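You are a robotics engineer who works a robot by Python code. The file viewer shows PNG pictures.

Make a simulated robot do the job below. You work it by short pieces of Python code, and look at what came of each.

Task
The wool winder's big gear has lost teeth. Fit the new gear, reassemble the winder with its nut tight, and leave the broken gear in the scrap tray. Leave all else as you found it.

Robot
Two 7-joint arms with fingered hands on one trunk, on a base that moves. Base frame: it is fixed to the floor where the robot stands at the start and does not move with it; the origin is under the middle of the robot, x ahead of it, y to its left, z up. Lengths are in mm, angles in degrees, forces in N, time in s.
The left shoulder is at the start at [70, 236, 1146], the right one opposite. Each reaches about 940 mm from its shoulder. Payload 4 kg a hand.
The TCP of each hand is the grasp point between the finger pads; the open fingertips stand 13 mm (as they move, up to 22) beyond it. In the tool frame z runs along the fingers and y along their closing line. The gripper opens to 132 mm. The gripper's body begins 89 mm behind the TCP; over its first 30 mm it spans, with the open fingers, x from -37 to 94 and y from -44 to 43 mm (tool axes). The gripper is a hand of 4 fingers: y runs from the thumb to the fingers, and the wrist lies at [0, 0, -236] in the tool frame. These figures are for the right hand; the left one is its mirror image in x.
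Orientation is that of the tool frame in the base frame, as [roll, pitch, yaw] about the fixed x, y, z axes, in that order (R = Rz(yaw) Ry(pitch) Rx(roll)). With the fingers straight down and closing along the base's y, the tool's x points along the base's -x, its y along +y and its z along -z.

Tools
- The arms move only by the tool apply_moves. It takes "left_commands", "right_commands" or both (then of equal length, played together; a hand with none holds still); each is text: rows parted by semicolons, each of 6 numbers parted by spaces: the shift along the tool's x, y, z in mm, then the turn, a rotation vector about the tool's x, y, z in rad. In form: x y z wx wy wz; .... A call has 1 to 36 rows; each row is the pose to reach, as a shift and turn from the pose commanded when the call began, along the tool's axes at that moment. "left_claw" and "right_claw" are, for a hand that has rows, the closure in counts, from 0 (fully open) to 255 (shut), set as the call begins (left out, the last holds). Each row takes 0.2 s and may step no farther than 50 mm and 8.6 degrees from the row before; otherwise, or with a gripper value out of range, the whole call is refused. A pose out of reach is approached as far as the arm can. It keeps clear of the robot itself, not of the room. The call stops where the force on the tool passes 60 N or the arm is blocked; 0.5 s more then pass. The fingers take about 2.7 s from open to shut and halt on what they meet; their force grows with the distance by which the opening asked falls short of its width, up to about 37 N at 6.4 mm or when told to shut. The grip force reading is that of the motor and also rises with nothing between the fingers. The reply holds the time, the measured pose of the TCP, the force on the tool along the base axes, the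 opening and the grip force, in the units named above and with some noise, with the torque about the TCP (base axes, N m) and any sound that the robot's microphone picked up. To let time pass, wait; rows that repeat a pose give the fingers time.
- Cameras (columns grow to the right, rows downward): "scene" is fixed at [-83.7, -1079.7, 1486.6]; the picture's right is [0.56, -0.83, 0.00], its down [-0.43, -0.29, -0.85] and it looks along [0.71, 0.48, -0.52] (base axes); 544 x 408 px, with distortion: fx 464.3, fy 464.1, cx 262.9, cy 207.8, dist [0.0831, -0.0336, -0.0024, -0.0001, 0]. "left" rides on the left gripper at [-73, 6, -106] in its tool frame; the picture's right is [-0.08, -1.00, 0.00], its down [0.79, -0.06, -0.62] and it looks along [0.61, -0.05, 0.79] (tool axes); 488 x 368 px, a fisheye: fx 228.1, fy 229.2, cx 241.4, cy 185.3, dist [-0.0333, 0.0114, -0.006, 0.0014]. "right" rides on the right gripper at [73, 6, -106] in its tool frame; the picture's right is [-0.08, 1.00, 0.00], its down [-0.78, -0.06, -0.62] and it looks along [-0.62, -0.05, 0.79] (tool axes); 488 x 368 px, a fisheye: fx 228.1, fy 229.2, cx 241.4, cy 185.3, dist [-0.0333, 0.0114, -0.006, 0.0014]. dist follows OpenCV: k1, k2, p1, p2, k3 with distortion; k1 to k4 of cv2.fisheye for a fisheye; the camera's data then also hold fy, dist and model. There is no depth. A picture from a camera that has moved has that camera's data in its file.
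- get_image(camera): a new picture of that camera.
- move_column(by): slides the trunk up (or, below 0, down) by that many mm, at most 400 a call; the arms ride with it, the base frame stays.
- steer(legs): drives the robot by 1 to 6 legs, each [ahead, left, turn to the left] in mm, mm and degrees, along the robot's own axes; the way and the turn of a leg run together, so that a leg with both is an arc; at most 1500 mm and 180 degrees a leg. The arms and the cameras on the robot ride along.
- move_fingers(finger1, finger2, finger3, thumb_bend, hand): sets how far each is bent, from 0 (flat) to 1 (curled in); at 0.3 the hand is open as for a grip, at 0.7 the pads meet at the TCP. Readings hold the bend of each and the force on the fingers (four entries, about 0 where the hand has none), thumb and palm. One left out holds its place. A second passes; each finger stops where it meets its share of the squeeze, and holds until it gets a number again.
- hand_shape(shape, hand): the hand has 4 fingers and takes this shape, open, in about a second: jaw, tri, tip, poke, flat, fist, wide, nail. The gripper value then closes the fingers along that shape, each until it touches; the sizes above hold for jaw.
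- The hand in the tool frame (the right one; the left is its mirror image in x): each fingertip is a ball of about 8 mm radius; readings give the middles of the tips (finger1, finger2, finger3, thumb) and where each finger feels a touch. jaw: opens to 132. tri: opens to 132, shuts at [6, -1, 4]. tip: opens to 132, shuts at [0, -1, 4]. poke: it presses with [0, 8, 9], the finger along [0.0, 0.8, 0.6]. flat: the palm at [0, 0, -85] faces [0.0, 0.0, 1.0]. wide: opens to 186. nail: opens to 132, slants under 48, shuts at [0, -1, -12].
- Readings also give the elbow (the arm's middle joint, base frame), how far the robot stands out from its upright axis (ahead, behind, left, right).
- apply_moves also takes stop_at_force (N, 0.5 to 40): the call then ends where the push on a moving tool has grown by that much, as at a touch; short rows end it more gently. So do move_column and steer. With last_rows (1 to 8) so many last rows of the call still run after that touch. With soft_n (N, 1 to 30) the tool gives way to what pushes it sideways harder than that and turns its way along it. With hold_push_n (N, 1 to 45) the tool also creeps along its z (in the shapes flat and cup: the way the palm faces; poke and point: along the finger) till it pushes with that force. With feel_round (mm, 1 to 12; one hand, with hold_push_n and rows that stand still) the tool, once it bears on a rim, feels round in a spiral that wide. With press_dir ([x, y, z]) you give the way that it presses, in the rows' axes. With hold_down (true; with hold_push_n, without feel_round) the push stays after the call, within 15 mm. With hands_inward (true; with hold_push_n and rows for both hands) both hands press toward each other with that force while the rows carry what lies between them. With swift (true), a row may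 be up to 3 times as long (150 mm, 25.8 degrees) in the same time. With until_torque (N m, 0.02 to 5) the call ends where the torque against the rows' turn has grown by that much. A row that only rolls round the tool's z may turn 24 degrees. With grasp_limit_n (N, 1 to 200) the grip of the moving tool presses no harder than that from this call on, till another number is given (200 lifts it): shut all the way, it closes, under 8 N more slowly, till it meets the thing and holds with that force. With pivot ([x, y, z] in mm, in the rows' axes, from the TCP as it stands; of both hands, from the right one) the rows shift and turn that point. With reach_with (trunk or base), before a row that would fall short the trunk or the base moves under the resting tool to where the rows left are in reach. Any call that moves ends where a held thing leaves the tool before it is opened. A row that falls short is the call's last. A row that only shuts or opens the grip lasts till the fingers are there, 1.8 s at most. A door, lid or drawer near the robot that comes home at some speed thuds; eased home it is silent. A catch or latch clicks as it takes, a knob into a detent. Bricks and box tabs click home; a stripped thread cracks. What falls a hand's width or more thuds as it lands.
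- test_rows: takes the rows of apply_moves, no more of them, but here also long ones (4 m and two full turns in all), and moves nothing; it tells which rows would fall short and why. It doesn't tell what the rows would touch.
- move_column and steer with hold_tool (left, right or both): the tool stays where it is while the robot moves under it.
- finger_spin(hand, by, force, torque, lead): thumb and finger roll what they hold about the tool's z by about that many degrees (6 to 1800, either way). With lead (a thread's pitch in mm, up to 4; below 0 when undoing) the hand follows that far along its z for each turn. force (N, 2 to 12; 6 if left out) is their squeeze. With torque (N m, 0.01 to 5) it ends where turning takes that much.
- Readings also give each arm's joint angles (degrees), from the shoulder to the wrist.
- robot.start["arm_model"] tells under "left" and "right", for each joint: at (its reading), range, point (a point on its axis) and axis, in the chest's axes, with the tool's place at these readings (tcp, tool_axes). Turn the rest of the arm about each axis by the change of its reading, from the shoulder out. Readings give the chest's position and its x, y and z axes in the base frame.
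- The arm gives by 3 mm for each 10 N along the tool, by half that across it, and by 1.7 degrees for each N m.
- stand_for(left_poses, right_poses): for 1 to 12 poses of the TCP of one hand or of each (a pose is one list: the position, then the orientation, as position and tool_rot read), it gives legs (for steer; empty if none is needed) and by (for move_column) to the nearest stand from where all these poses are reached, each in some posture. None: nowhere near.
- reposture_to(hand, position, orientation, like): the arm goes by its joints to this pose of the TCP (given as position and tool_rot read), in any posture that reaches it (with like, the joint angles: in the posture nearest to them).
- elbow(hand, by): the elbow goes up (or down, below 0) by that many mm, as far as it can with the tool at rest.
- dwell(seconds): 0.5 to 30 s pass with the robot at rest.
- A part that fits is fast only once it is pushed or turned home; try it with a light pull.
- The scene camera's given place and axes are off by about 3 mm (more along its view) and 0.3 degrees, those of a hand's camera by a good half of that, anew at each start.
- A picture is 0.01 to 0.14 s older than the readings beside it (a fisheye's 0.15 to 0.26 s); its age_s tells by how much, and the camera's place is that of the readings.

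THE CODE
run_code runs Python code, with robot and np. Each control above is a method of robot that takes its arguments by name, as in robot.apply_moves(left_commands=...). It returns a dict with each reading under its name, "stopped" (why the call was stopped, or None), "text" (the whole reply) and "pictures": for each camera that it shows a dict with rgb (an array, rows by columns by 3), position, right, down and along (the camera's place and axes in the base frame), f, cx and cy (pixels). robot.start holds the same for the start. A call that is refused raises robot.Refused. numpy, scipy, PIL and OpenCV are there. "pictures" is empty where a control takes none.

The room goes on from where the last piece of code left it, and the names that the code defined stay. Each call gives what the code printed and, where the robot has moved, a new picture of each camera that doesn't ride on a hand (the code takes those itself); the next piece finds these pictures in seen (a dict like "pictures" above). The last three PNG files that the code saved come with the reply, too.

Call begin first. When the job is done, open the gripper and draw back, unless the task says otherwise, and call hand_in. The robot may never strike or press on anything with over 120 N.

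Request:
begin()

```text
The code runs in /workdir/runs/start0.
clock: 0.0
left_position: [477.7, -77.7, 988.1]
left_tool_rot: [179.9, -0.1, -180.0]
left_contact_force: [-0.3, 0.4, -1.3]
left_torque: [-0.02, 0.01, 0.01]
left_gripper_width: 131.9
left_gripper_force: 0.0
left_shape: jaw
left_bend: [0.3, 0.3, 0.3, 0.3]
left_finger forces: [0.1, 0.0, 0.0, 0.0, 0.1, 0.0]
left_fingertips: [[-23.1, 74.4, 5.3], [0.0, 73.6, 5.8], [22.4, 74.2, 5.1], [-0.3, -75.2, 3.7]]
left_joint angles: [123.0, -1.9, -104.0, 87.1, -76.6, 33.6, -91.1]
left_elbow: [363.6, 194.2, 1327.3]
right_position: [167.7, -528.1, 998.9]
right_tool_rot: [180.0, -0.1, -180.0]
right_contact_force: [-0.6, 0.5, 0.2]
right_torque: [0.0, 0.02, 0.0]
right_gripper_width: 132.1
right_gripper_force: 0.0
right_shape: jaw
right_bend: [0.3, 0.3, 0.3, 0.3]
right_finger forces: [0.0, 0.1, 0.0, 0.0, 0.1, 0.0]
right_fingertips: [[23.0, 74.3, 4.6], [0.1, 74.2, 4.4], [-23.5, 73.7, 5.2], [-0.7, -74.5, 3.6]]
right_joint angles: [127.0, 4.5, 71.5, 135.0, 70.3, 34.8, 28.1]
right_elbow: [339.3, -290.7, 1361.2]
trunk travel left (down, up): [-625.0, 315.0]
robot x, y, heading: [0.2, 0.6, 0.0]
stands out: [579.0, 288.0, 294.0, 615.0]
chest position: [3.7, -1.9, 1144.5]
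chest axes: [[1.0, 0.0, -0.003], [0.0, 1.0, 0.0015], [0.003, -0.0015, 1.0]]
at 0 s; pictures: scene
```

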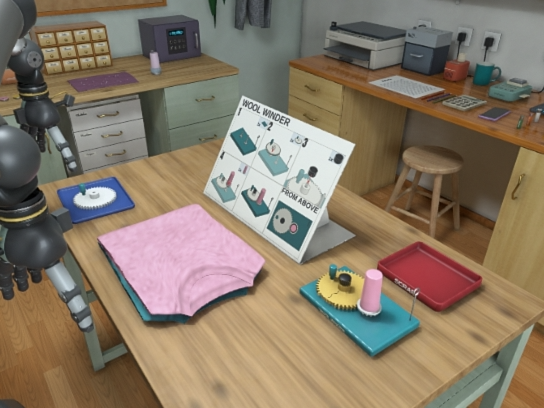

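```python
from PIL import Image
import cv2, json
print(robot.start.keys())
print(robot.start['arm_model'])
def save(p,name,scale=2,crop=None):
    im=Image.fromarray(p['rgb'].astype(np.uint8))
    if crop: im=im.crop(crop)
    im=im.resize((int(im.width*scale),int(im.height*scale)),Image.LANCZOS); im.save(name)
sc=robot.start['pictures']['scene']
print({k:v for k,v in sc.items() if k!='rgb'})
save(sc,'scene.png',3)
for h in ['left','right']:
    r=robot.get_image(camera=h)
    p=r['pictures'][h]
    print({k:v for k,v in p.items() if k!='rgb'})
    save(p,h+'.png',2)
```

```text
dict_keys(['stopped', 'text', 'clock', 'left_position', 'left_tool_rot', 'left_contact_force', 'left_torque', 'left_gripper_width', 'left_gripper_force', 'left_shape', 'left_bend', 'left_finger forces', 'left_fingertips', 'left_joint angles', 'left_elbow', 'right_position', 'right_tool_rot', 'right_contact_force', 'right_torque', 'right_gripper_width', 'right_gripper_force', 'right_shape', 'right_bend', 'right_finger forces', 'right_fingertips', 'right_joint angles', 'right_elbow', 'trunk travel left (down, up)', 'robot x, y, heading', 'stands out', 'chest position', 'chest axes', 'pictures', 'arm_model'])
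{'left': {'at': [122.99, -1.88, -104.03, 87.08, -76.58, 33.58, -91.12], 'range': [[-66.0, 170.0], [-23.0, 147.0], [-147.0, 147.0], [2.0, 144.0], [-84.0, 84.0], [-115.0, 115.0], [-172.0, 172.0]], 'point': [[66.6, 164.0, 0.2], [66.6, 237.3, 0.1], [153.8, 234.0, 57.1], [360.5, 195.7, 183.2], [428.2, -75.6, 147.3], [471.9, -74.9, 82.1], [472.2, -75.0, 27.1]], 'axis': [[0.0, -1.0, 0.0015], [-0.547, 0.0013, 0.8371], [-0.8367, 0.032, -0.5468], [0.5374, 0.241, -0.8082], [-0.8302, -0.0175, -0.5572], [-0.0197, 0.9998, -0.0022], [-0.005, 0.0021, 1.0]], 'slides': [False, False, False, False, False, False, False], 'tcp': [473.1, -75.4, -154.3], 'tool_axes': [[-1.0, -0.0001, -0.005], [-0.0001, 1.0, -0.0021], [0.005, -0.0021, -1.0]]}, 'right': {'at': [127.04, 4.47, 71.51, 135.04, 70.31, 34.8, 28.07], 'range': [[-66.0, 170.0], [-23.0, 147.0], [-147.0, 147.0], [2.0, 144.0], [-84.0, 84.0], [-115.0, 115.0], [-172.0, 172.0]], 'point': [[66.6, -160.5, 0.7], [66.6, -233.7, 0.8], [149.3, -241.8, 63.7], [334.5, -290.2, 216.9], [139.5, -484.7, 156.8], [160.9, -524.4, 92.6], [161.2, -524.5, 37.6]], 'axis': [[0.0, -1.0, 0.0015], [0.6048, -0.0012, -0.7964], [0.794, -0.077, 0.6031], [0.5539, -0.3173, -0.7697], [0.3837, -0.7232, 0.5743], [0.8824, 0.4706, 0.0031], [0.0048, -0.0024, -1.0]], 'slides': [False, False, False, False, False, False, False], 'tcp': [162.0, -525.0, -143.8], 'tool_axes': [[-1.0, -0.0001, -0.0048], [-0.0001, 1.0, -0.0024], [0.0048, -0.0024, -1.0]]}}
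{'position': array([  -83.7, -1079.7,  1486.6]), 'right': array([ 0.5624, -0.8269,  0.    ]), 'down': array([-0.4314, -0.2934, -0.8531]), 'along': array([ 0.7054,  0.4798, -0.5217]), 'f': 464.3, 'cx': 262.9, 'cy': 207.8, 'fy': 464.1, 'dist': array([ 0.0831, -0.0336, -0.0024, -0.0001,  0.    ]), 'model': 'radial', 'age_s': 0.047}
{'position': array([ 551.8,  -71. , 1093.9]), 'right': array([ 7.69e-02, -9.97e-01, -8.00e-04]), 'down': array([-0.7852, -0.0611,  0.6163]), 'along': array([-0.6146, -0.0468, -0.7875]), 'f': 228.1, 'cx': 241.4, 'cy': 185.3, 'fy': 229.2, 'dist': array([-0.0333,  0.0114, -0.006 ,  0.0014]), 'model': 'fisheye', 'age_s': 0.195}
{'position': array([  94.4, -522.9, 1106.9]), 'right': array([ 7.71e-02,  9.97e-01, -4.00e-04]), 'down': array([ 0.7858, -0.0605,  0.6155]), 'along': array([ 0.6136, -0.0478, -0.7881]), 'f': 228.1, 'cx': 241.4, 'cy': 185.3, 'fy': 229.2, 'dist': array([-0.0333,  0.0114, -0.006 ,  0.0014]), 'model': 'fisheye', 'age_s': 0.221}
at 0 s; pictures: scene.png, left.png, right.png
```

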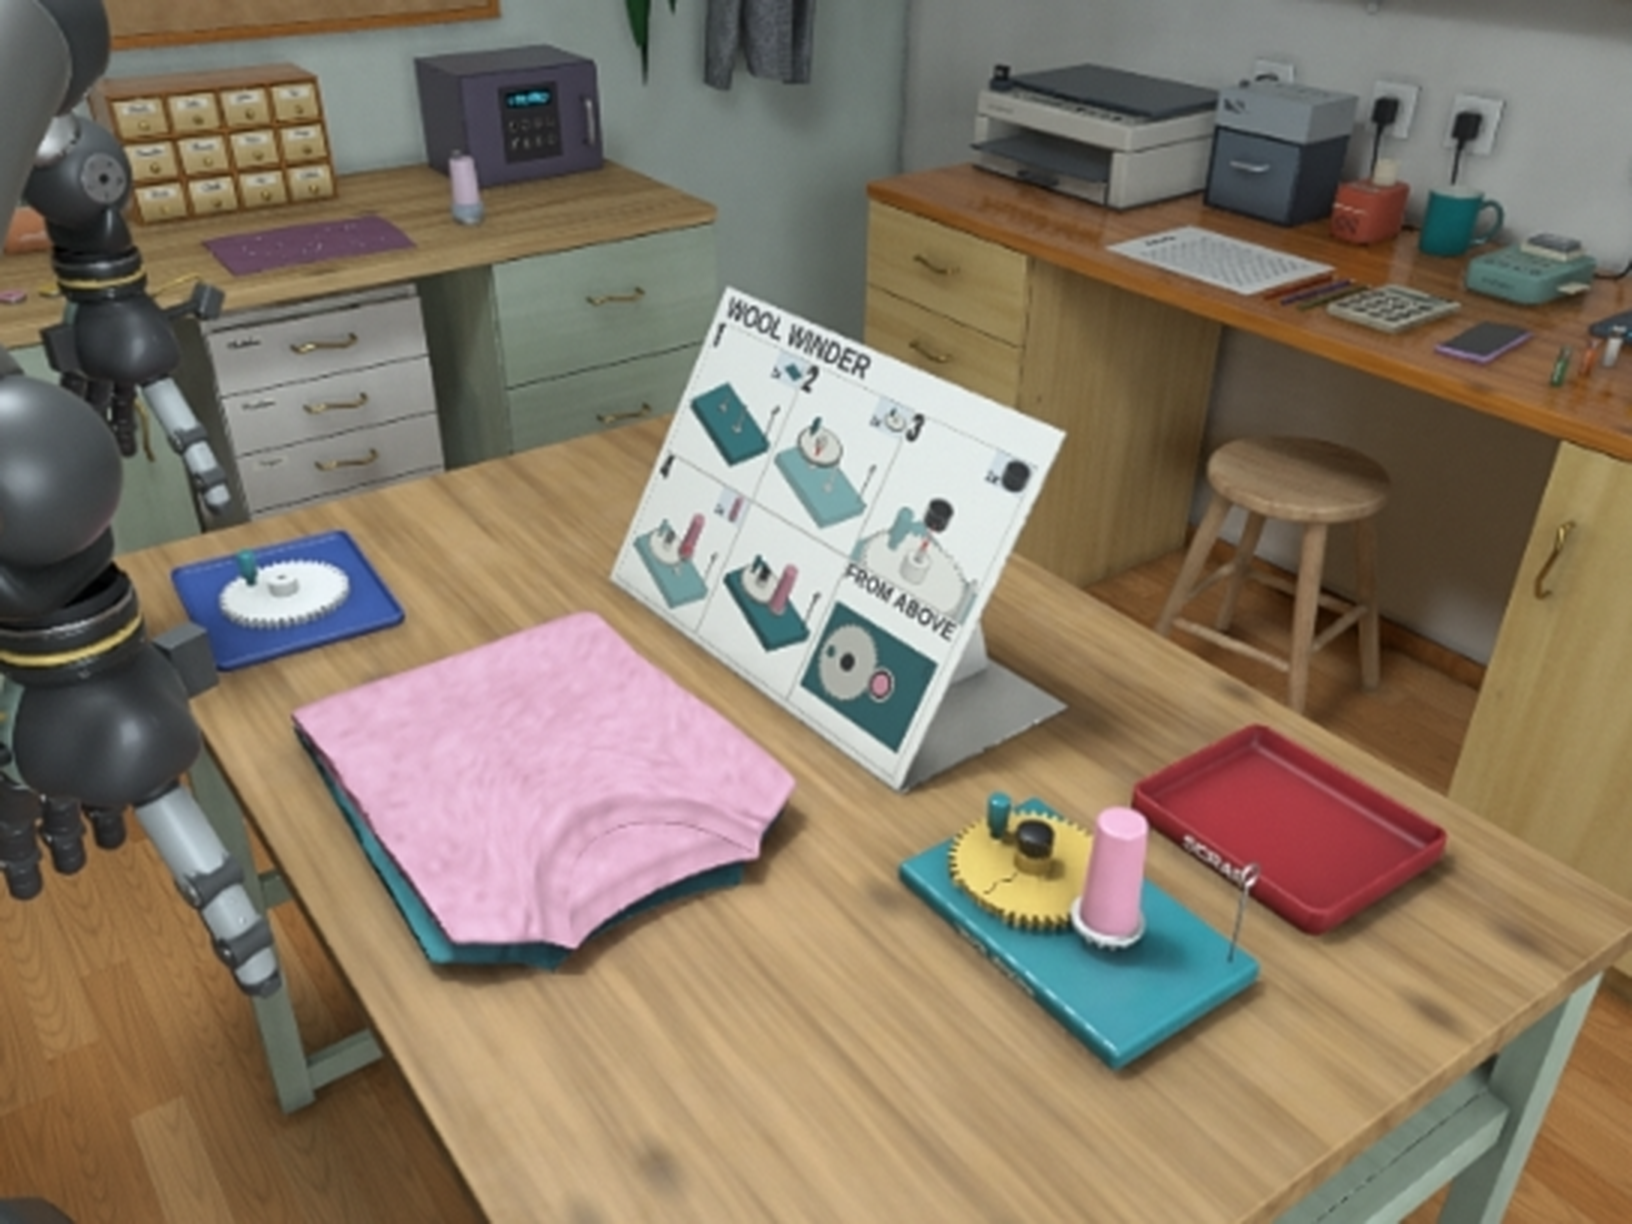

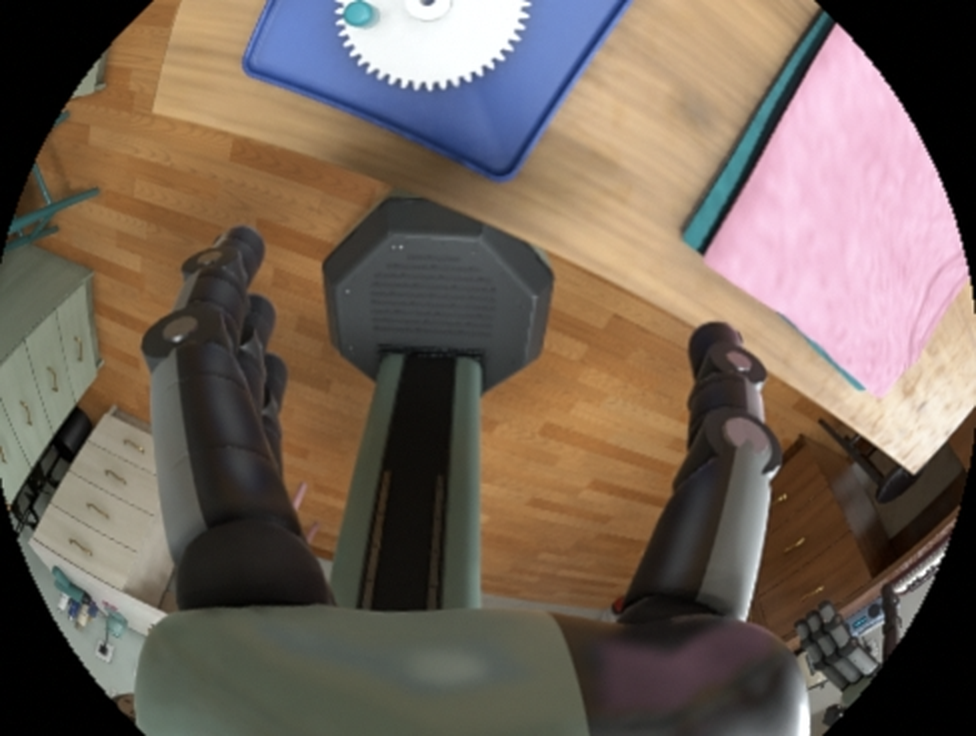

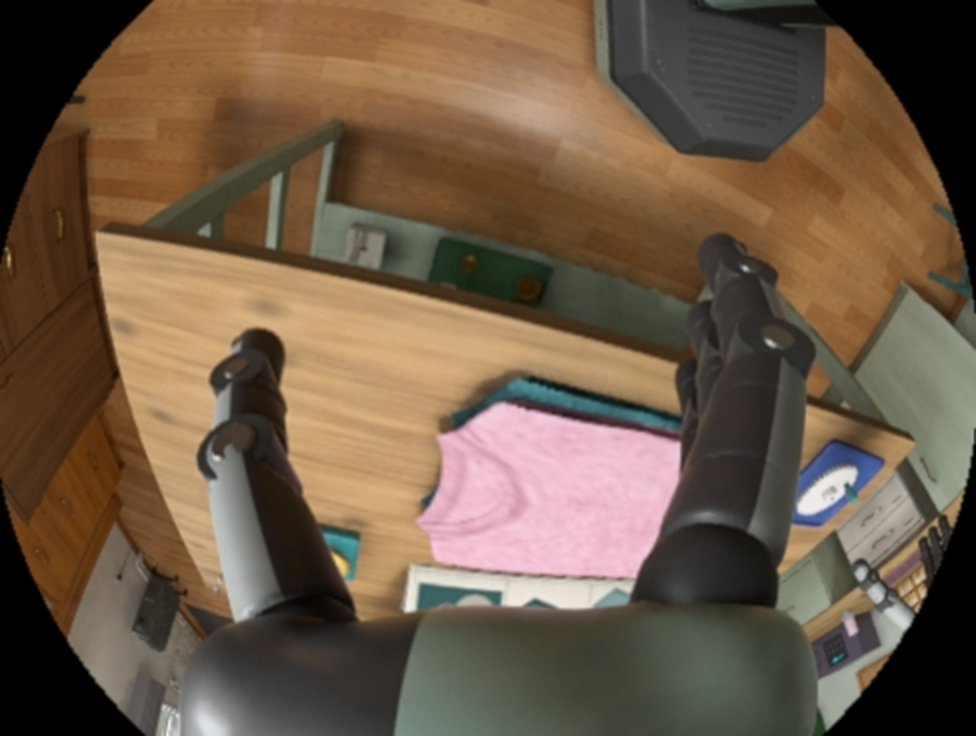

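```python
from scipy.spatial.transform import Rotation as Rot
def Kof(p): return np.array([[p['f'],0,p['cx']],[0,p['fy'],p['cy']],[0,0,1.]])
def Rof(p):
    M=np.array([p['right'],p['down'],p['along']],float).T
    U,S,Vt=np.linalg.svd(M); return U@Vt
def ray(p,u,v):
    pts=np.array([[[u,v]]],float)
    if p['model']=='fisheye':
        xd=(u-p['cx'])/p['f']; yd=(v-p['cy'])/p['fy']; td=np.hypot(xd,yd); k=p['dist']; t=td
        for i in range(30):
            f=t*(1+k[0]*t**2+k[1]*t**4+k[2]*t**6+k[3]*t**8)-td
            df=1+3*k[0]*t**2+5*k[1]*t**4+7*k[2]*t**6+9*k[3]*t**8
            t-=f/df
        d=np.array([np.sin(t)*xd/max(td,1e-9),np.sin(t)*yd/max(td,1e-9),np.cos(t)])
    else:
        n=cv2.undistortPoints(pts,Kof(p),np.array(p['dist']))[0,0]; d=np.array([n[0],n[1],1.])
    d=Rof(p)@d
    return np.array(p['position'],float), d/np.linalg.norm(d)
def proj(p,X):
    X=np.atleast_2d(np.array(X,float)); c=(X-p['position'])@Rof(p)
    if p['model']=='fisheye':
        r=np.hypot(c[:,0],c[:,1]); t=np.arctan2(r,c[:,2]); k=p['dist']
        td=t*(1+k[0]*t**2+k[1]*t**4+k[2]*t**6+k[3]*t**8); r=np.maximum(r,1e-9)
        return np.stack([p['cx']+p['f']*td*c[:,0]/r,p['cy']+p['fy']*td*c[:,1]/r],1)
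    o,_=cv2.projectPoints(c,np.zeros(3),np.zeros(3),Kof(p),np.array(p['dist'])); return o[:,0]
def onz(p,u,v,z):
    o,d=ray(p,u,v); return o+d*(z-o[2])/d[2]
def tri(obs):
    A=np.zeros((3,3));b=np.zeros(3); rs=[]
    for p,u,v in obs:
        o,d=ray(p,u,v); M=np.eye(3)-np.outer(d,d); A+=M; b+=M@o; rs.append((o,M))
    X=np.linalg.solve(A,b)
    return X,[round(float(np.linalg.norm(M@(X-o))),1) for o,M in rs]
def un(u,v,s,crop=(0,0)): return ((u+.5)/s-.5+crop[0],(v+.5)/s-.5+crop[1])
np.set_printoptions(precision=2,suppress=True,linewidth=150)
L0=robot.get_image(camera='left')['pictures']['left']; R0=robot.get_image(camera='right')['pictures']['right']
print('hub',tri([(sc,*un(283,578,3)),(L0,*un(428,1,2))]))
print('crank',tri([(sc,*un(246,555,3)),(L0,*un(358,14,2))]))
print('tray corner',tri([(sc,*un(218,671,3)),(L0,*un(503,180,2)),(R0,*un(835,440,2))]))
print('shirt corner',tri([(sc,*un(294,713,3)),(L0,*un(707,258,2))]))
print('shirt corner2',tri([(sc,*un(452,941,3)),(L0,*un(878,393,2)),(R0,*un(502,404,2))]))
print('card corner',tri([(sc,*un(900,790,3)),(R0,*un(411,565,2))]))
print('base corner',tri([(sc,*un(900,866,3)),(R0,*un(360,533,2))]))
save(sc,'card.png',7,(195,90,365,270))
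save(sc,'winder.png',7,(290,230,490,365))
```

```text
hub (array([594.92, -40.44, 835.38]), [3.5, 3.5])
crank (array([585.12,  -7.71, 854.66]), [2.6, 2.6])
tray corner (array([482.72, -89.33, 806.01]), [4.9, 1.7, 4.4])
shirt corner (array([ 457.75, -228.09,  835.66]), [1.4, 1.4])
shirt corner2 (array([ 347.35, -523.04,  830.34]), [4.6, 2.3, 4.5])
card corner (array([ 672.65, -669.2 ,  806.56]), [4.4, 4.4])
base corner (array([ 586.83, -718.37,  810.38]), [8.4, 8.4])
at 0 s; pictures: card.png, winder.png
```

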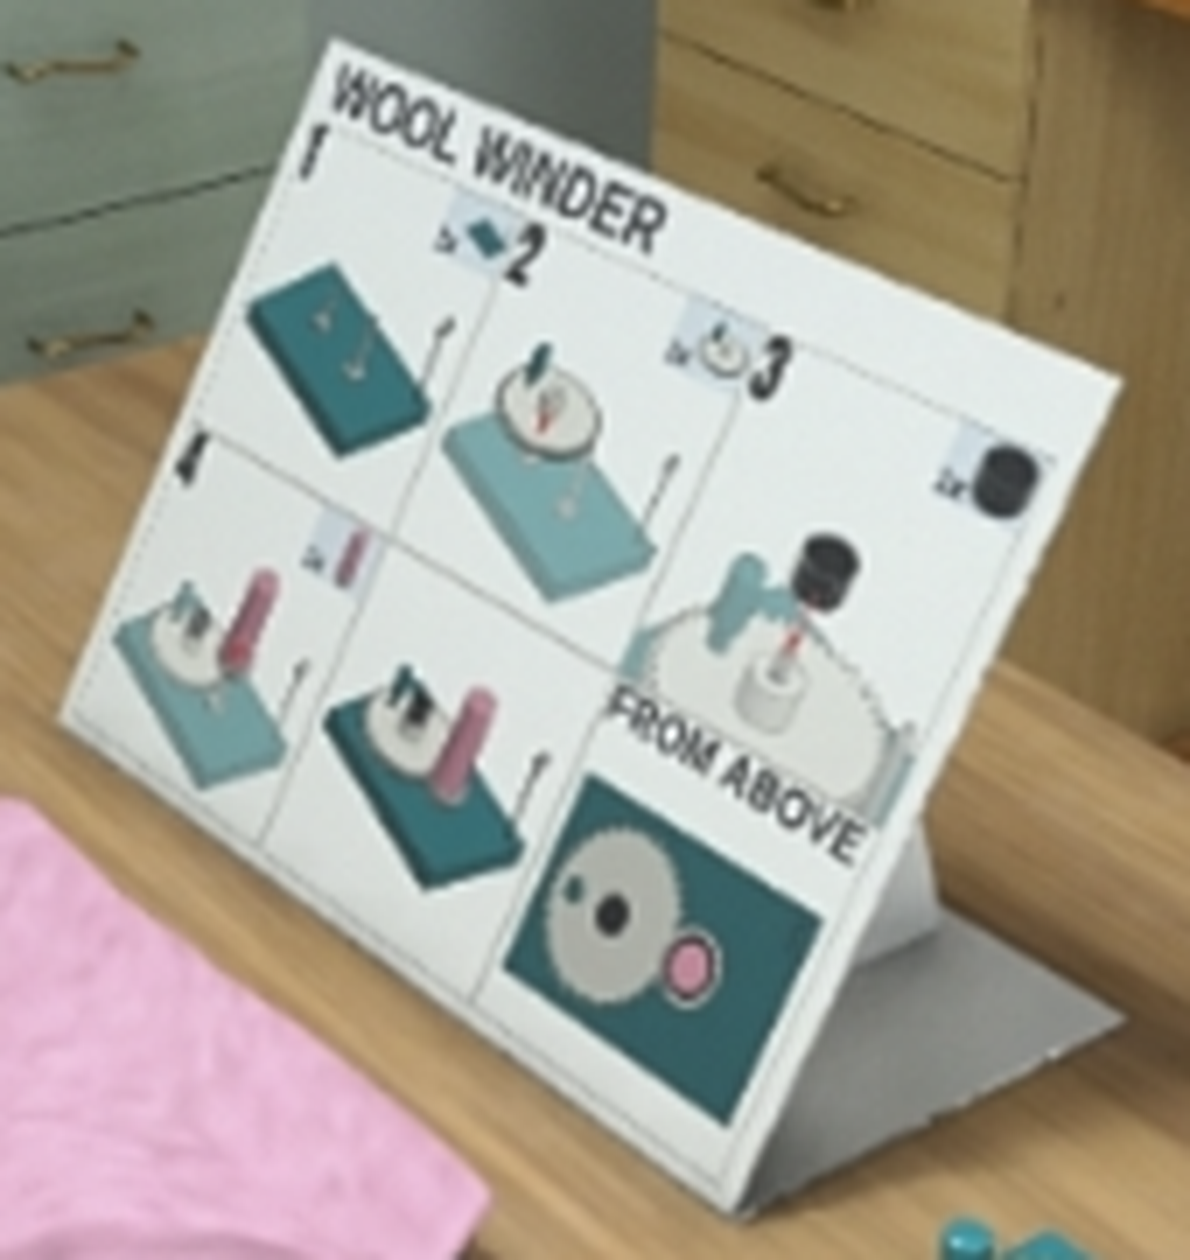

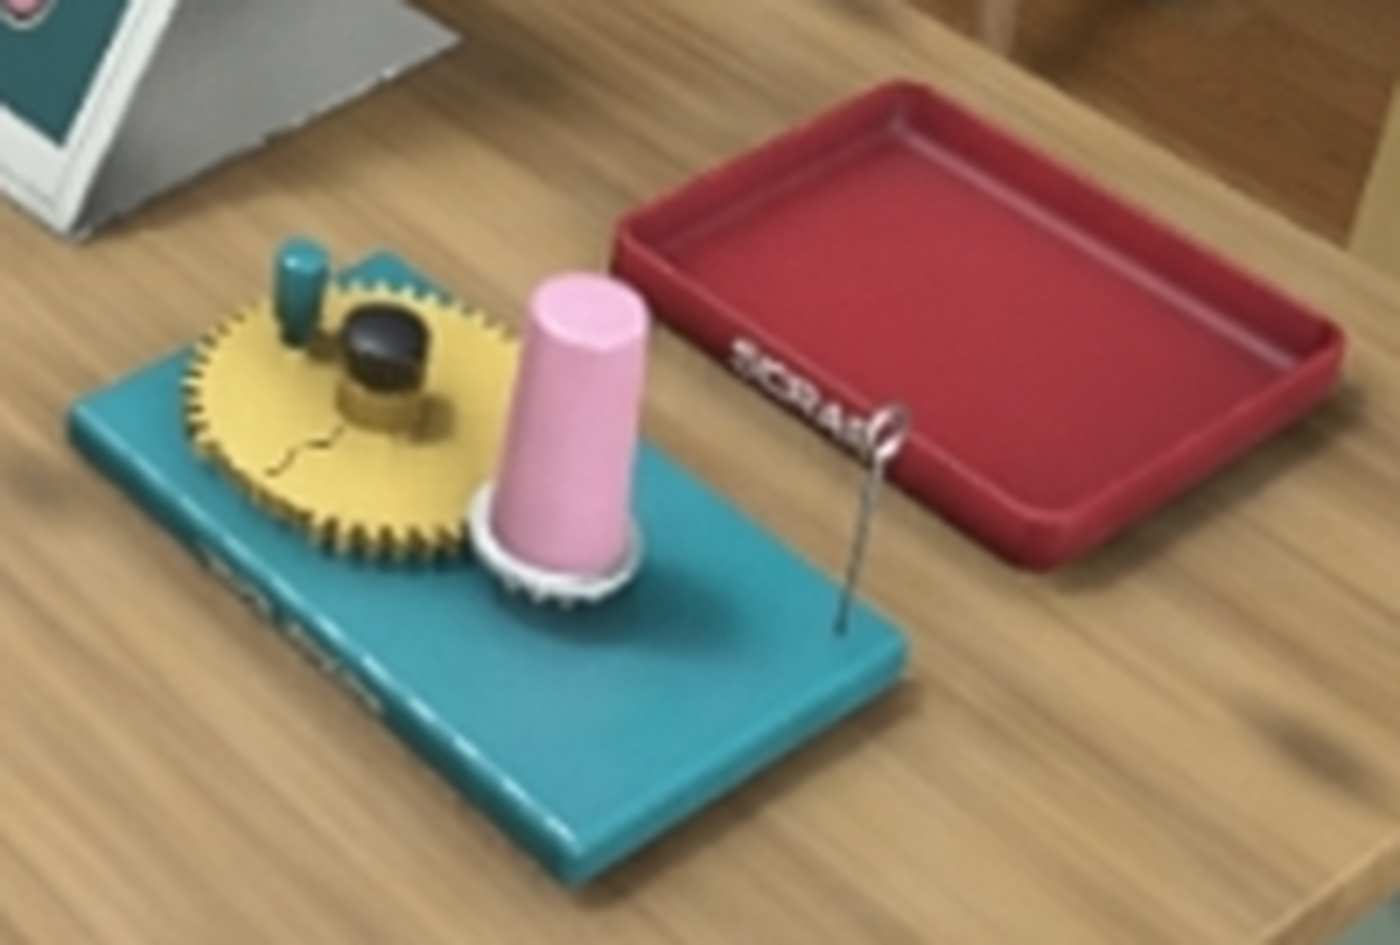

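```python
def S3(u,v,z): return onz(sc,*un(u,v,3),z)
def SW(u,v,z): return onz(sc,*un(u,v,7,(290,230)),z)
for n,a in dict(edge1=(200,715,800),edge2=(490,1222,800),farcorner=(1632,918,800),back1=(1015,552,800),left1=(670,415,800),left2=(120,560,800),right1=(1230,1222,800),cardL=(612,580,800),cardR=(900,790,800),cardfoot=(1065,707,800)).items(): print(n,S3(*a))
for n,a in dict(b1=(70,410,815),b2=(575,855,815),b3=(908,640,815),b4=(385,252,815),gear=(378,410,830),nut=(385,330,865),spool=(555,525,835),spooltop=(590,305,915),guide=(840,632,815),t1=(615,235,820),t2=(900,80,820),t3=(1345,335,820),t4=(1040,525,820)).items(): print(n,SW(*a))
print(onz(R0,*un(100,232,2),800),onz(R0,*un(915,440,2),800), onz(L0,*un(155,110,2),800),onz(L0,*un(915,473,2),800))
```

```text
edge1 [ 443.15 -120.1   800.  ]
edge2 [ 230.1  -666.91  800.  ]
farcorner [  848.87 -1146.66   800.  ]
back1 [1093.15 -559.81  800.  ]
left1 [1174.68  -43.22  800.  ]
left2 [568.31 175.59 800.  ]
right1 [  459.64 -1002.47   800.  ]
cardL [ 815.18 -254.48  800.  ]
cardR [ 686.1  -661.53  800.  ]
cardfoot [ 864.95 -720.37  800.  ]
b1 [ 593.93 -714.47  815.  ]
b2 [ 518.84 -910.29  815.  ]
b3 [ 643.97 -956.31  815.  ]
b4 [ 719.27 -760.47  815.  ]
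gear [ 631.16 -798.92  830.  ]
nut [ 626.19 -800.2   865.  ]
spool [ 609.7  -863.83  835.  ]
spooltop [ 610.24 -863.92  915.  ]
guide [ 636.17 -939.8   815.  ]
t1 [ 763.82 -820.73  820.  ]
t2 [ 901.83 -868.19  820.  ]
t3 [  844.28 -1025.03   820.  ]
t4 [ 705.47 -973.52  820.  ]
[ 144.64 -881.6   800.  ] [529.79 152.76 800.  ] [545.13 170.29 800.  ] [ 151.15 -883.12  800.  ]
at 0 s; pictures: none, as the robot has not moved
```

```python
th=np.radians(-20.5); TX=np.array([np.cos(th),np.sin(th),0]); TY=np.array([-np.sin(th),np.cos(th),0])
def T(X): X=np.array(X,float); return np.array([X@TX,X@TY,X[2]])
def B(x,y,z): return x*TX+y*TY+np.array([0,0,z])
for uv in [(88,130),(100,300),(122,470),(78,100),(338,122),(325,205),(700,300),(905,283),(850,365),(935,275),(765,158),(675,152),(600,70),(825,100)]:
    X=onz(R0,*un(*uv,2),0); print('R',uv,X,T(X))
for uv in [(802,435),(750,520),(822,420),(895,487),(100,365),(93,270),(112,408),(400,197),(325,262),(550,262)]:
    X=onz(L0,*un(*uv,2),0); print('L',uv,X,T(X))
for uv in [(295,1108),(1080,590),(1480,670),(1590,1000),(1300,700),(1160,630),(1372,690)]:
    X=S3(*uv,0); print('S',uv,X,T(X))
print(robot.stand_for(right_poses=[[631,-799,850,180,0,160],[804,-922,850,180,0,160]]))
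```

```text
R (88, 130) [  -70.99 -1730.36     0.  ] [  539.5  -1645.64     0.  ]
R (100, 300) [  519.07 -1969.2      0.  ] [ 1175.83 -1662.71     0.  ]
R (122, 470) [ 1477.89 -2583.79     0.  ] [ 2289.16 -1902.6      0.  ]
R (78, 100) [ -187.78 -1750.26     0.  ] [  437.07 -1705.18     0.  ]
R (338, 122) [ 171.79 -881.36    0.  ] [ 469.57 -765.38    0.  ]
R (325, 205) [ 383.26 -956.84    0.  ] [ 694.08 -762.03    0.  ]
R (700, 300) [738.04  77.6    0.  ] [664.12 331.16   0.  ]
R (905, 283) [ 653.92 1061.41    0.  ] [ 240.8 1223.2    0. ]
R (850, 365) [1038.95  889.47    0.  ] [ 661.65 1196.99    0.  ]
R (935, 275) [ 604.77 1282.06    0.  ] [ 117.49 1412.67    0.  ]
R (765, 158) [286.81 228.56   0.  ] [188.61 314.53   0.  ]
R (675, 152) [297.64 -54.15   0.  ] [297.76  53.52   0.  ]
R (600, 70) [  95.76 -251.35    0.  ] [ 177.72 -201.89    0.  ]
R (825, 100) [ 77.   434.37   0.  ] [-80.   433.83   0.  ]
L (802, 435) [ -545.06 -1548.12     0.  ] [   31.62 -1640.96     0.  ]
L (750, 520) [-1182.74 -1615.53     0.  ] [ -542.07 -1927.42     0.  ]
L (822, 420) [ -455.1 -1620.8     0. ] [  141.34 -1677.53     0.  ]
L (895, 487) [-1060.72 -2940.79     0.  ] [   36.34 -3126.03     0.  ]
L (100, 365) [-392.98 1446.73    0.  ] [-874.75 1217.49    0.  ]
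L (93, 270) [  38.97 1264.05    0.  ] [-406.17 1197.65    0.  ]
L (112, 408) [-639.87 1509.96    0.  ] [-1128.15  1190.25     0.  ]
L (400, 197) [224.72 111.28   0.  ] [171.52 182.93   0.  ]
L (325, 262) [ 38.45 321.83   0.  ] [-76.7  314.92   0.  ]
L (550, 262) [  73.33 -282.99    0.  ] [ 167.8  -239.39    0.  ]
S (295, 1108) [576.24 141.16   0.  ] [490.32 334.02   0.  ]
S (1080, 590) [2388.32 -143.83    0.  ] [2287.45  701.68    0.  ]
S (1480, 670) [2526.73 -897.19    0.  ] [2680.92   44.51    0.  ]
S (1590, 1000) [ 1720.85 -1200.97     0.  ] [2032.46 -522.26    0.  ]
S (1300, 700) [2235.94 -650.21    0.  ] [2322.05  174.01    0.  ]
S (1160, 630) [2328.44 -343.98    0.  ] [2301.45  493.24    0.  ]
S (1372, 690) [2343.74 -749.47    0.  ] [2457.78  118.79    0.  ]
{'stopped': None, 'text': 'legs: [[225.0, -375.0, 0.0], [0.0, 0.0, 15.0]]\nby: 0.0', 'legs': [[225.0, -375.0, 0.0], [0.0, 0.0, 15.0]], 'by': 0.0, 'pictures': {}}
at 0 s; pictures: scene
```

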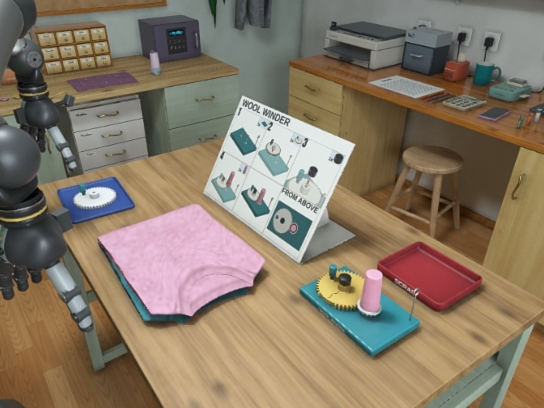

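```python
ST={}
def upd(r):
    for k,v in r.items():
        if k not in('pictures',): ST[k]=v
    return r
upd(robot.start)
RT=np.array([TX,TY,[0,0,1]])   # base->T
def pose(h):
    return T(ST[h+'_position']), RT@Rot.from_euler('xyz',ST[h+'_tool_rot'],degrees=True).as_matrix()
def Rd(yaw,tx=0,ty=0):
    return Rot.from_rotvec(np.radians([tx,ty,0])).as_matrix()@Rot.from_euler('xyz',[180,0,yaw],degrees=True).as_matrix()
def show(h,r=None):
    p,R=pose(h); e=Rot.from_matrix(R).as_euler('xyz',degrees=True)
    print(h,'T',p,'rpy',e,'F',T(ST[h+'_contact_force']),'tq',T(ST[h+'_torque']),'w',ST[h+'_gripper_width'],'gf',ST[h+'_gripper_force'],'| stop:',ST.get('stopped'))
def joints(h): print(h,ST[h+'_joint angles'],'elbow',T(ST[h+'_elbow']))
def fmt(rows): return '; '.join(' '.join('%.4f'%x for x in r) for r in rows)
def mkrows(h,P,R=None,step=25,astep=6):
    p0,R0_=pose(h)
    if R is None: R=R0_
    d=R0_.T@(np.array(P,float)-p0); w=Rot.from_matrix(R0_.T@R).as_rotvec()
    n=int(max(1,np.ceil(np.linalg.norm(d)/step),np.ceil(np.degrees(np.linalg.norm(w))/astep)))
    n=min(n,35)
    return [np.r_[d*(i/n),w*(i/n)] for i in range(1,n+1)]
def run(h,rows,claw=None,**kw):
    a={h+'_commands':fmt(rows)}
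    if claw is not None: a[h+'_claw']=int(claw)
    return upd(robot.apply_moves(**a,**kw))
def goto(h,P,R=None,step=25,astep=6,claw=None,q=False,**kw):
    rows=mkrows(h,P,R,step,astep); rows.append(rows[-1])
    r=run(h,rows,claw,**kw)
    if not q: show(h)
    return r
def test(h,P,R=None):
    rows=mkrows(h,P,R,45,8); print(robot.test_rows(**{h+'_commands':fmt(rows)})['text'])
def toT(p):
    q=dict(p)
    for k in('position','right','down','along'): q[k]=T(p[k])
    return q
def pic(c,name=None,s=2,crop=None):
    p=toT(robot.get_image(camera=c)['pictures'][c])
    if name: save(p,name,s,crop)
    return p
r=upd(robot.steer(legs=[[0,0,-20.5],[0,-420,0]])); print(r['text'])
x,y,hd=ST['robot x, y, heading']; print(T([x,y,0]),hd)
R1=pic('right','right.png'); L1=pic('left','left.png')
```

```text
clock: 3.9
left_position: [264.1, -634.4, 988.8]
left_tool_rot: [180.0, -0.1, 158.0]
left_contact_force: [0.0, -0.3, 0.6]
left_torque: [-0.03, 0.02, 0.03]
left_gripper_width: 131.9
left_gripper_force: 0.0
left_shape: jaw
left_bend: [0.3, 0.3, 0.3, 0.3]
left_finger forces: [0.0, 0.1, 0.0, 0.1, 0.0, 0.0]
left_fingertips: [[-23.1, 74.4, 5.3], [0.0, 73.6, 5.8], [22.4, 74.2, 5.1], [-0.3, -75.2, 3.7]]
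left_joint angles: [123.0, -1.8, -104.1, 87.1, -76.6, 33.7, -91.3]
left_elbow: [259.8, -339.2, 1330.1]
right_position: [-192.8, -935.8, 999.9]
right_tool_rot: [-179.9, -0.2, 158.1]
right_contact_force: [0.7, -0.2, 0.1]
right_torque: [0.0, -0.01, 0.02]
right_gripper_width: 132.1
right_gripper_force: 0.0
right_shape: jaw
right_bend: [0.3, 0.3, 0.3, 0.3]
right_finger forces: [0.0, 0.1, 0.0, 0.0, 0.0, 0.0]
right_fingertips: [[23.0, 74.3, 4.6], [0.1, 74.2, 4.4], [-23.5, 73.7, 5.2], [-0.7, -74.5, 3.6]]
right_joint angles: [127.0, 4.3, 71.4, 135.1, 70.3, 35.0, 28.1]
right_elbow: [54.1, -777.9, 1360.4]
trunk travel left (down, up): [-625.0, 315.0]
robot x, y, heading: [-150.9, -383.4, -21.7]
stands out: [580.0, 288.0, 296.0, 613.0]
chest position: [-149.3, -385.8, 1145.6]
chest axes: [[0.9279, -0.3727, -0.003], [0.3727, 0.9279, 0.0], [0.0028, -0.0011, 1.0]]
[  -7.07 -411.97    0.  ] -21.7
at 4 s; pictures: scene, right.png, left.png
```

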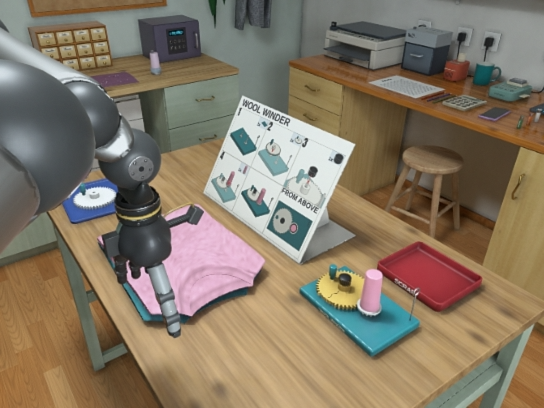

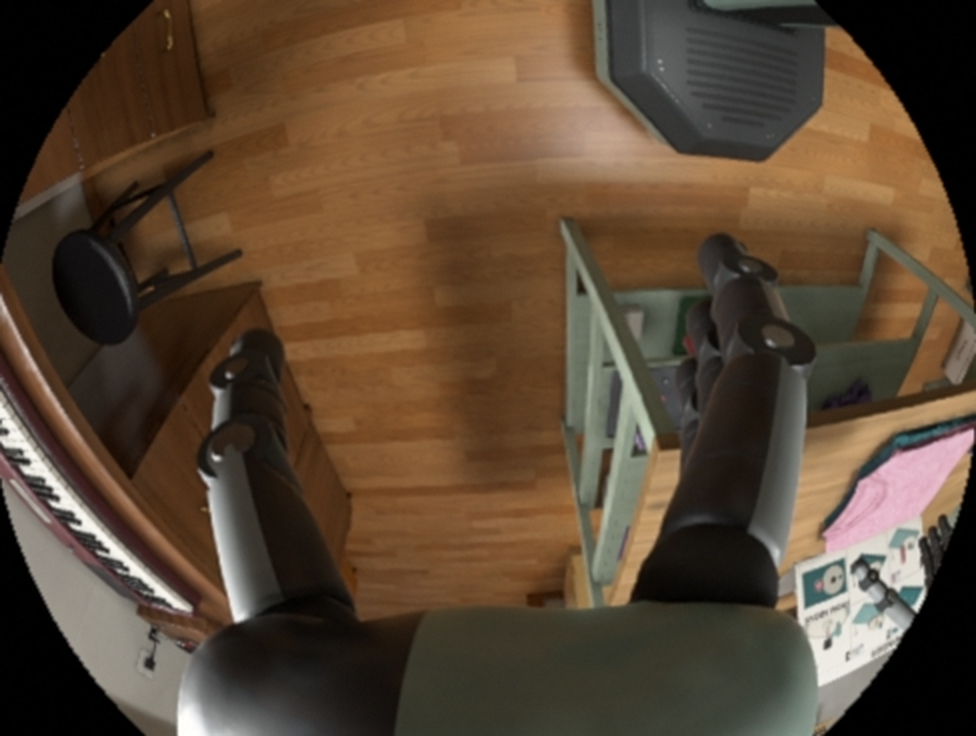

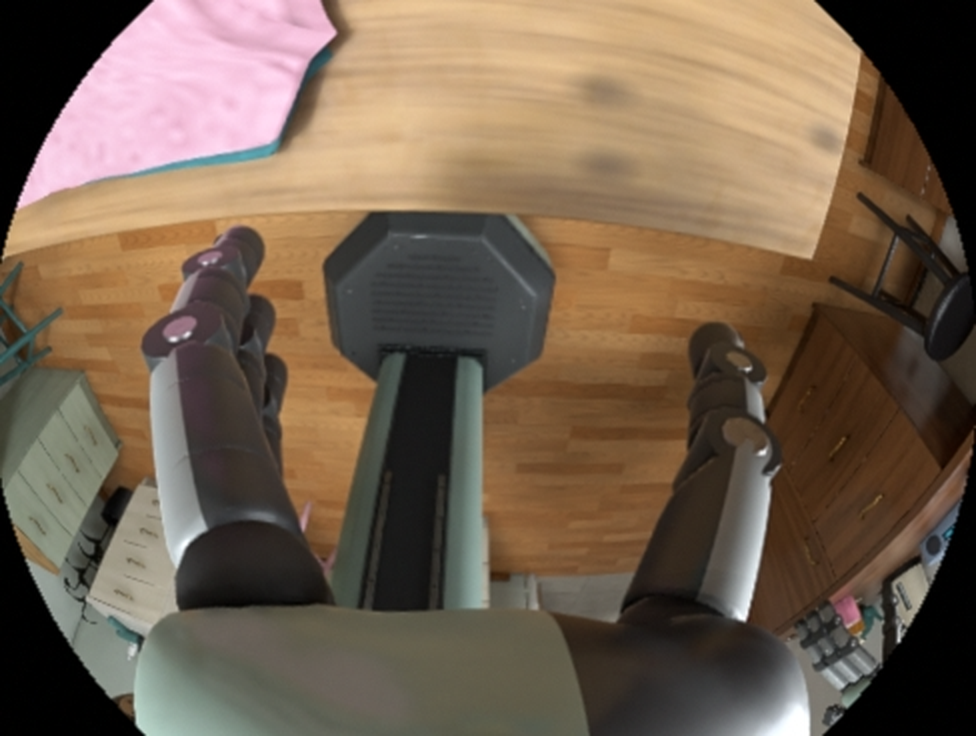

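```python
R0t=toT(R0); L0t=toT(L0); sct=toT(sc)
print(tri([(R0t,*un(325,205,2)),(R1,*un(607,292,2))]))
print(tri([(R0t,*un(338,122,2)),(R1,*un(567,219,2))]))
print(tri([(R0t,*un(100,232,2)),(R1,*un(657,448,2)),(L1,*un(812,257,2))]))
print(onz(R1,*un(866,286,2),150), onz(R1,*un(873,231,2),0))
for uv in [(675,152),(765,158),(600,70),(825,100)]: print(onz(R1,*un(*uv,2),150))
```

```text
(array([ 603.63, -702.71,  189.87]), [17.6, 17.6])
(array([ 467.35, -763.36,    5.04]), [1.4, 1.4])
(array([ 446.08, -784.42,  792.94]), [2.8, 2.8, 3.2])
[605.92 200.81 150.  ] [475.31 336.98   0.  ]
[ 259.61 -535.53  150.  ]
[ 256.18 -290.99  150.  ]
[  81.02 -701.69  150.  ]
[  79.18 -108.64  150.  ]
at 4 s; pictures: none, as the robot has not moved
```

```python
test('left',[380,-200,1010],Rd(180))
goto('left',[380,-200,1010],Rd(180)); joints('left')
r=upd(robot.steer(legs=[[265,0,1.2]])); print(r['stopped'])
x,y,hd=ST['robot x, y, heading']; print(T([x,y,0]),hd)
show('left');show('right');joints('right')
R1=pic('right','right.png'); L1=pic('left','left.png')
```

```text
every row is in reach
left fingertips at the last pose, as now bent (base frame): [[331.0, -260.0, 1005.0], [310.0, -252.0, 1005.0], [288.0, -244.0, 1005.0], [258.0, -392.0, 1006.0]]
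left T [ 377.62 -200.77 1013.6 ] rpy [-179.8    0.1 -179.9] F [0.52 0.62 0.3 ] tq [-0.01 -0.01  0.02] w 131.9 gf 0.0 | stop: None
left [148.1, 47.3, -121.3, 133.9, -74.3, 36.2, -97.5] elbow [ 224.2    52.54 1356.9 ]
None
[ 259.12 -416.64    0.  ] -20.5
left T [ 639.35 -192.91 1012.7 ] rpy [ 179.8    0.  -178.3] F [ 0.35 -0.94  1.  ] tq [-0.02  0.   -0.01] w 131.9 gf 0.0 | stop: None
right T [ 429.36 -943.91  999.7 ] rpy [-180.    -0.1 -179.8] F [-0.5  -0.08 -0.3 ] tq [ 0.05 -0.    0.02] w 132.1 gf 0.1 | stop: None
right [126.9, 4.5, 71.7, 134.9, 70.3, 34.7, 28.2] elbow [ 599.62 -711.14 1361.1 ]
at 10 s; pictures: scene, right.png, left.png
```

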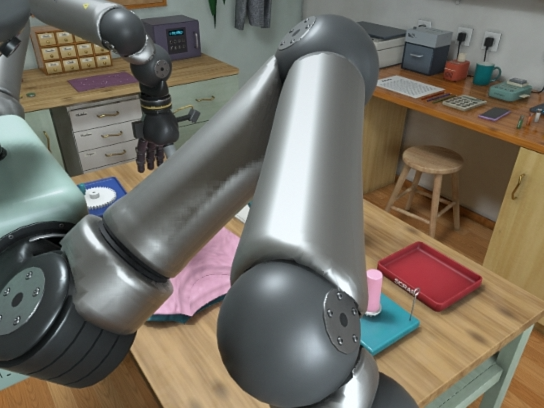

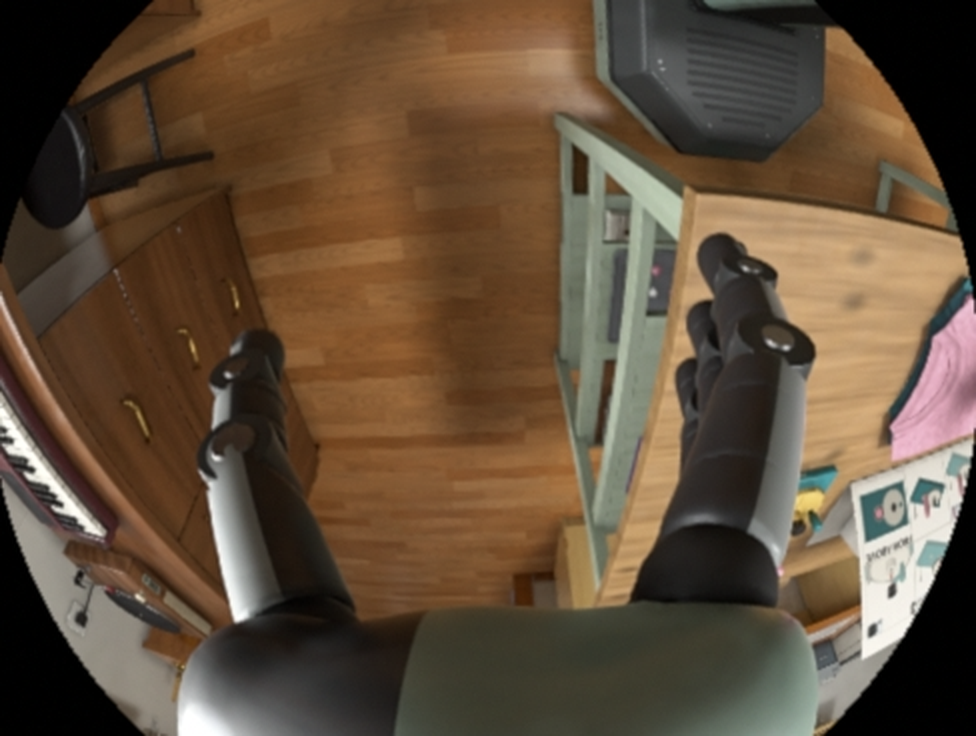

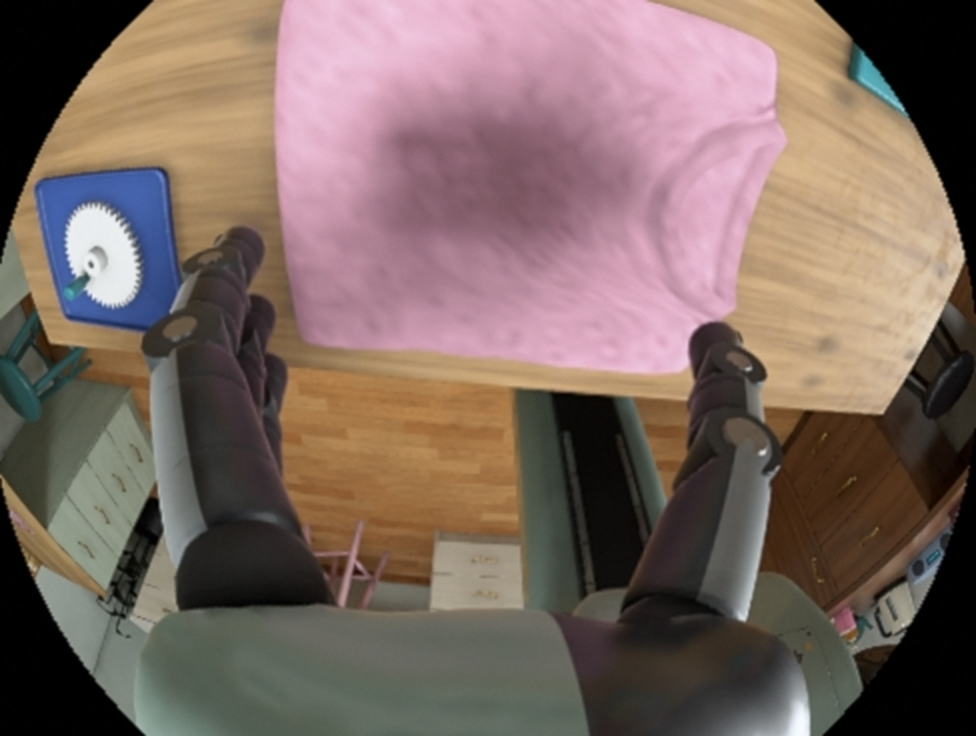

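```python
test('right',[720,-560,980],Rd(180))
goto('right',[720,-560,980],Rd(180)); joints('right')
Ra=pic('right','right.png')
```

```text
right hand would fall short: row 4, 5, 6, 7, 8, 9, 10, 11 (row 4: joint 4, 5 at its end (1 is at the shoulder); short by 45.0 mm and 0.0 degrees; another posture of the arm reaches the last pose; with reach_with the robot looks for a place from which the rows are in reach)
right fingertips at the last pose, as now bent (base frame): [[482.0, -698.0, 976.0], [504.0, -706.0, 976.0], [525.0, -714.0, 976.0], [452.0, -846.0, 977.0]]
right T [ 502.81 -847.69  995.5 ] rpy [-180.    -0.1 -179.8] F [ 0.26 -0.12  0.4 ] tq [ 0.   -0.01  0.  ] w 132.1 gf 0.1 | stop: None
right [115.8, -15.1, 70.4, 144.1, 82.9, 35.3, 44.3] elbow [ 634.21 -587.5  1306.4 ]
at 12 s; pictures: scene, right.png
```

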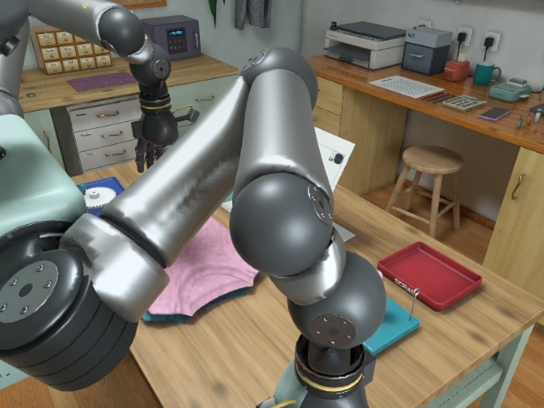

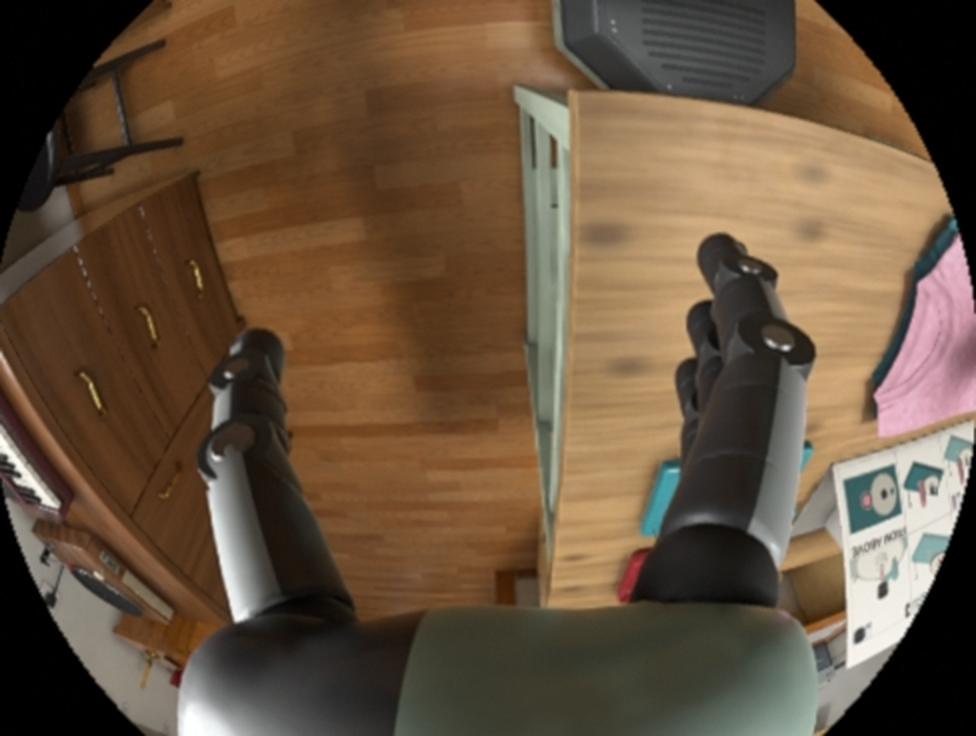

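```python
from scipy.optimize import least_squares
AM=robot.start['arm_model']
def chest():
    return T(ST['chest position']), RT@np.array(ST['chest axes']).T
def fk(h,q,ch=None,full=False):
    m=AM[h]; R=np.eye(3); t=np.zeros(3); pts=[]
    for i in range(7):
        a=np.array(m['axis'][i]); a=a/np.linalg.norm(a); p=np.array(m['point'][i])
        pts.append(R@p+t)
        Ri=Rot.from_rotvec(a*np.radians(q[i]-m['at'][i])).as_matrix()
        t=R@(p-Ri@p)+t; R=R@Ri
    P=R@np.array(m['tcp'])+t; Rt=R@np.array(m['tool_axes']).T
    c,C=ch or chest()
    if full: return c+C@P, C@Rt, [c+C@x for x in pts]
    return c+C@P, C@Rt
print(ST['chest axes'])
for h in('left','right'):
    P,R=fk(h,ST[h+'_joint angles']); print(P,pose(h)[0], np.degrees(Rot.from_matrix(R.T@pose(h)[1]).magnitude()))
```

```text
[[0.938, -0.3467, -0.002], [0.3467, 0.938, -0.0003], [0.002, -0.0004, 1.0]]
[ 633.88 -190.59 1013.32] [ 637.54 -193.8  1012.6 ] 0.20369453647736424
[ 498.77 -847.1   996.53] [ 502.81 -847.69  995.5 ] 0.1731034592200995
at 12 s; pictures: none, as the robot has not moved
```

```python
def ik(h,P,R,q0=None,ch=None,w=0.02):
    rg=np.array(AM[h]['range']); mid=rg.mean(1); hf=(rg[:,1]-rg[:,0])/2
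    if q0 is None: q0=ST[h+'_joint angles']
    q0=np.clip(q0,rg[:,0]+1,rg[:,1]-1); ch=ch or chest()
    def f(q):
        p,r=fk(h,q,ch)
        return np.r_[(p-P),300*Rot.from_matrix(r.T@R).as_rotvec(), 2*((q-mid)/hf)**3]
    s=least_squares(f,q0,bounds=(rg[:,0],rg[:,1]),max_nfev=80)
    e=np.linalg.norm(s.fun[:6]); mar=np.minimum(s.x-rg[:,0],rg[:,1]-s.x)
    return s.x,e,mar.min()
import time
t0=time.time()
for P in ([871,-528,860],[720,-560,980],[1060,-582,850]):
  for yaw in (90,135,180,225,270,0):
    best=None
    for q0 in ([80,40,60,60,0,50,0],[90,20,0,60,0,-50,0],[100,20,90,60,40,50,90]):
        q,e,m=ik('right',np.array(P),Rd(yaw),q0)
        if best is None or (e-m*0.05)<(best[1]-best[2]*0.05): best=(q,e,m)
    print(P,yaw,best[0].round(),round(best[1],1),round(best[2]),fk('right',best[0],full=True)[2][3].round())
print(time.time()-t0)
```

```text
[871, -528, 860] 90 [  38.   -8.  -10.   83.    0. -115.   13.] 62.0 0 [ 566. -597.  897.]
[871, -528, 860] 135 [119. -23. 147.  77.  58.  33. 172.] 55.7 0 [ 627. -529. 1282.]
[871, -528, 860] 180 [115. -23. 147.  66.  62.  40. 141.] 39.6 0 [ 635. -529. 1263.]
[871, -528, 860] 225 [115. -23. 147.  66.  62.  40.  96.] 39.6 0 [ 635. -529. 1263.]
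[871, -528, 860] 270 [115. -23. 147.  66.  62.  40.  51.] 39.7 0 [ 635. -529. 1263.]
[871, -528, 860] 0 [115. -23. 147.  66.  62.  40. -39.] 39.6 0 [ 635. -529. 1263.]
[720, -560, 980] 90 [155. -23. 147. 132.  51.  25. 172.] 129.4 0 [ 488. -529. 1434.]
[720, -560, 980] 135 [146. -23. 147. 108.  64.  41. 161.] 85.9 0 [ 532. -529. 1404.]
[720, -560, 980] 180 [146. -23. 147. 108.  64.  41. 116.] 86.0 0 [ 532. -529. 1404.]
[720, -560, 980] 225 [146. -23. 147. 108.  64.  41.  71.] 86.0 0 [ 532. -529. 1404.]
[720, -560, 980] 270 [146. -23. 147. 108.  64.  41.  26.] 86.0 0 [ 532. -529. 1404.]
[720, -560, 980] 0 [146. -23. 147. 108.  64.  41. -64.] 85.9 0 [ 532. -529. 1404.]
[1060, -582, 850] 90 [ 80.  -5.  -1.  10.  -0. -88.   5.] 21.9 8 [ 675. -618. 1118.]
[1060, -582, 850] 135 [ 80.  -5.  -1.  10.  -0. -88. -40.] 21.9 8 [ 675. -618. 1118.]
[1060, -582, 850] 180 [ 80.  -5.  -1.  10.  -0. -88. -85.] 21.9 8 [ 675. -618. 1118.]
[1060, -582, 850] 225 [  80.   -5.   -1.   10.   -0.  -88. -130.] 21.9 8 [ 675. -618. 1118.]
[1060, -582, 850] 270 [ 80.  -7.  -0.  10.  15. -87. 172.] 23.6 0 [ 674. -609. 1118.]
[1060, -582, 850] 0 [ 80.  -5.  -1.  10.  -0. -88.  95.] 21.8 8 [ 675. -618. 1118.]
4.867547035217285
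at 12 s; pictures: none, as the robot has not moved
```

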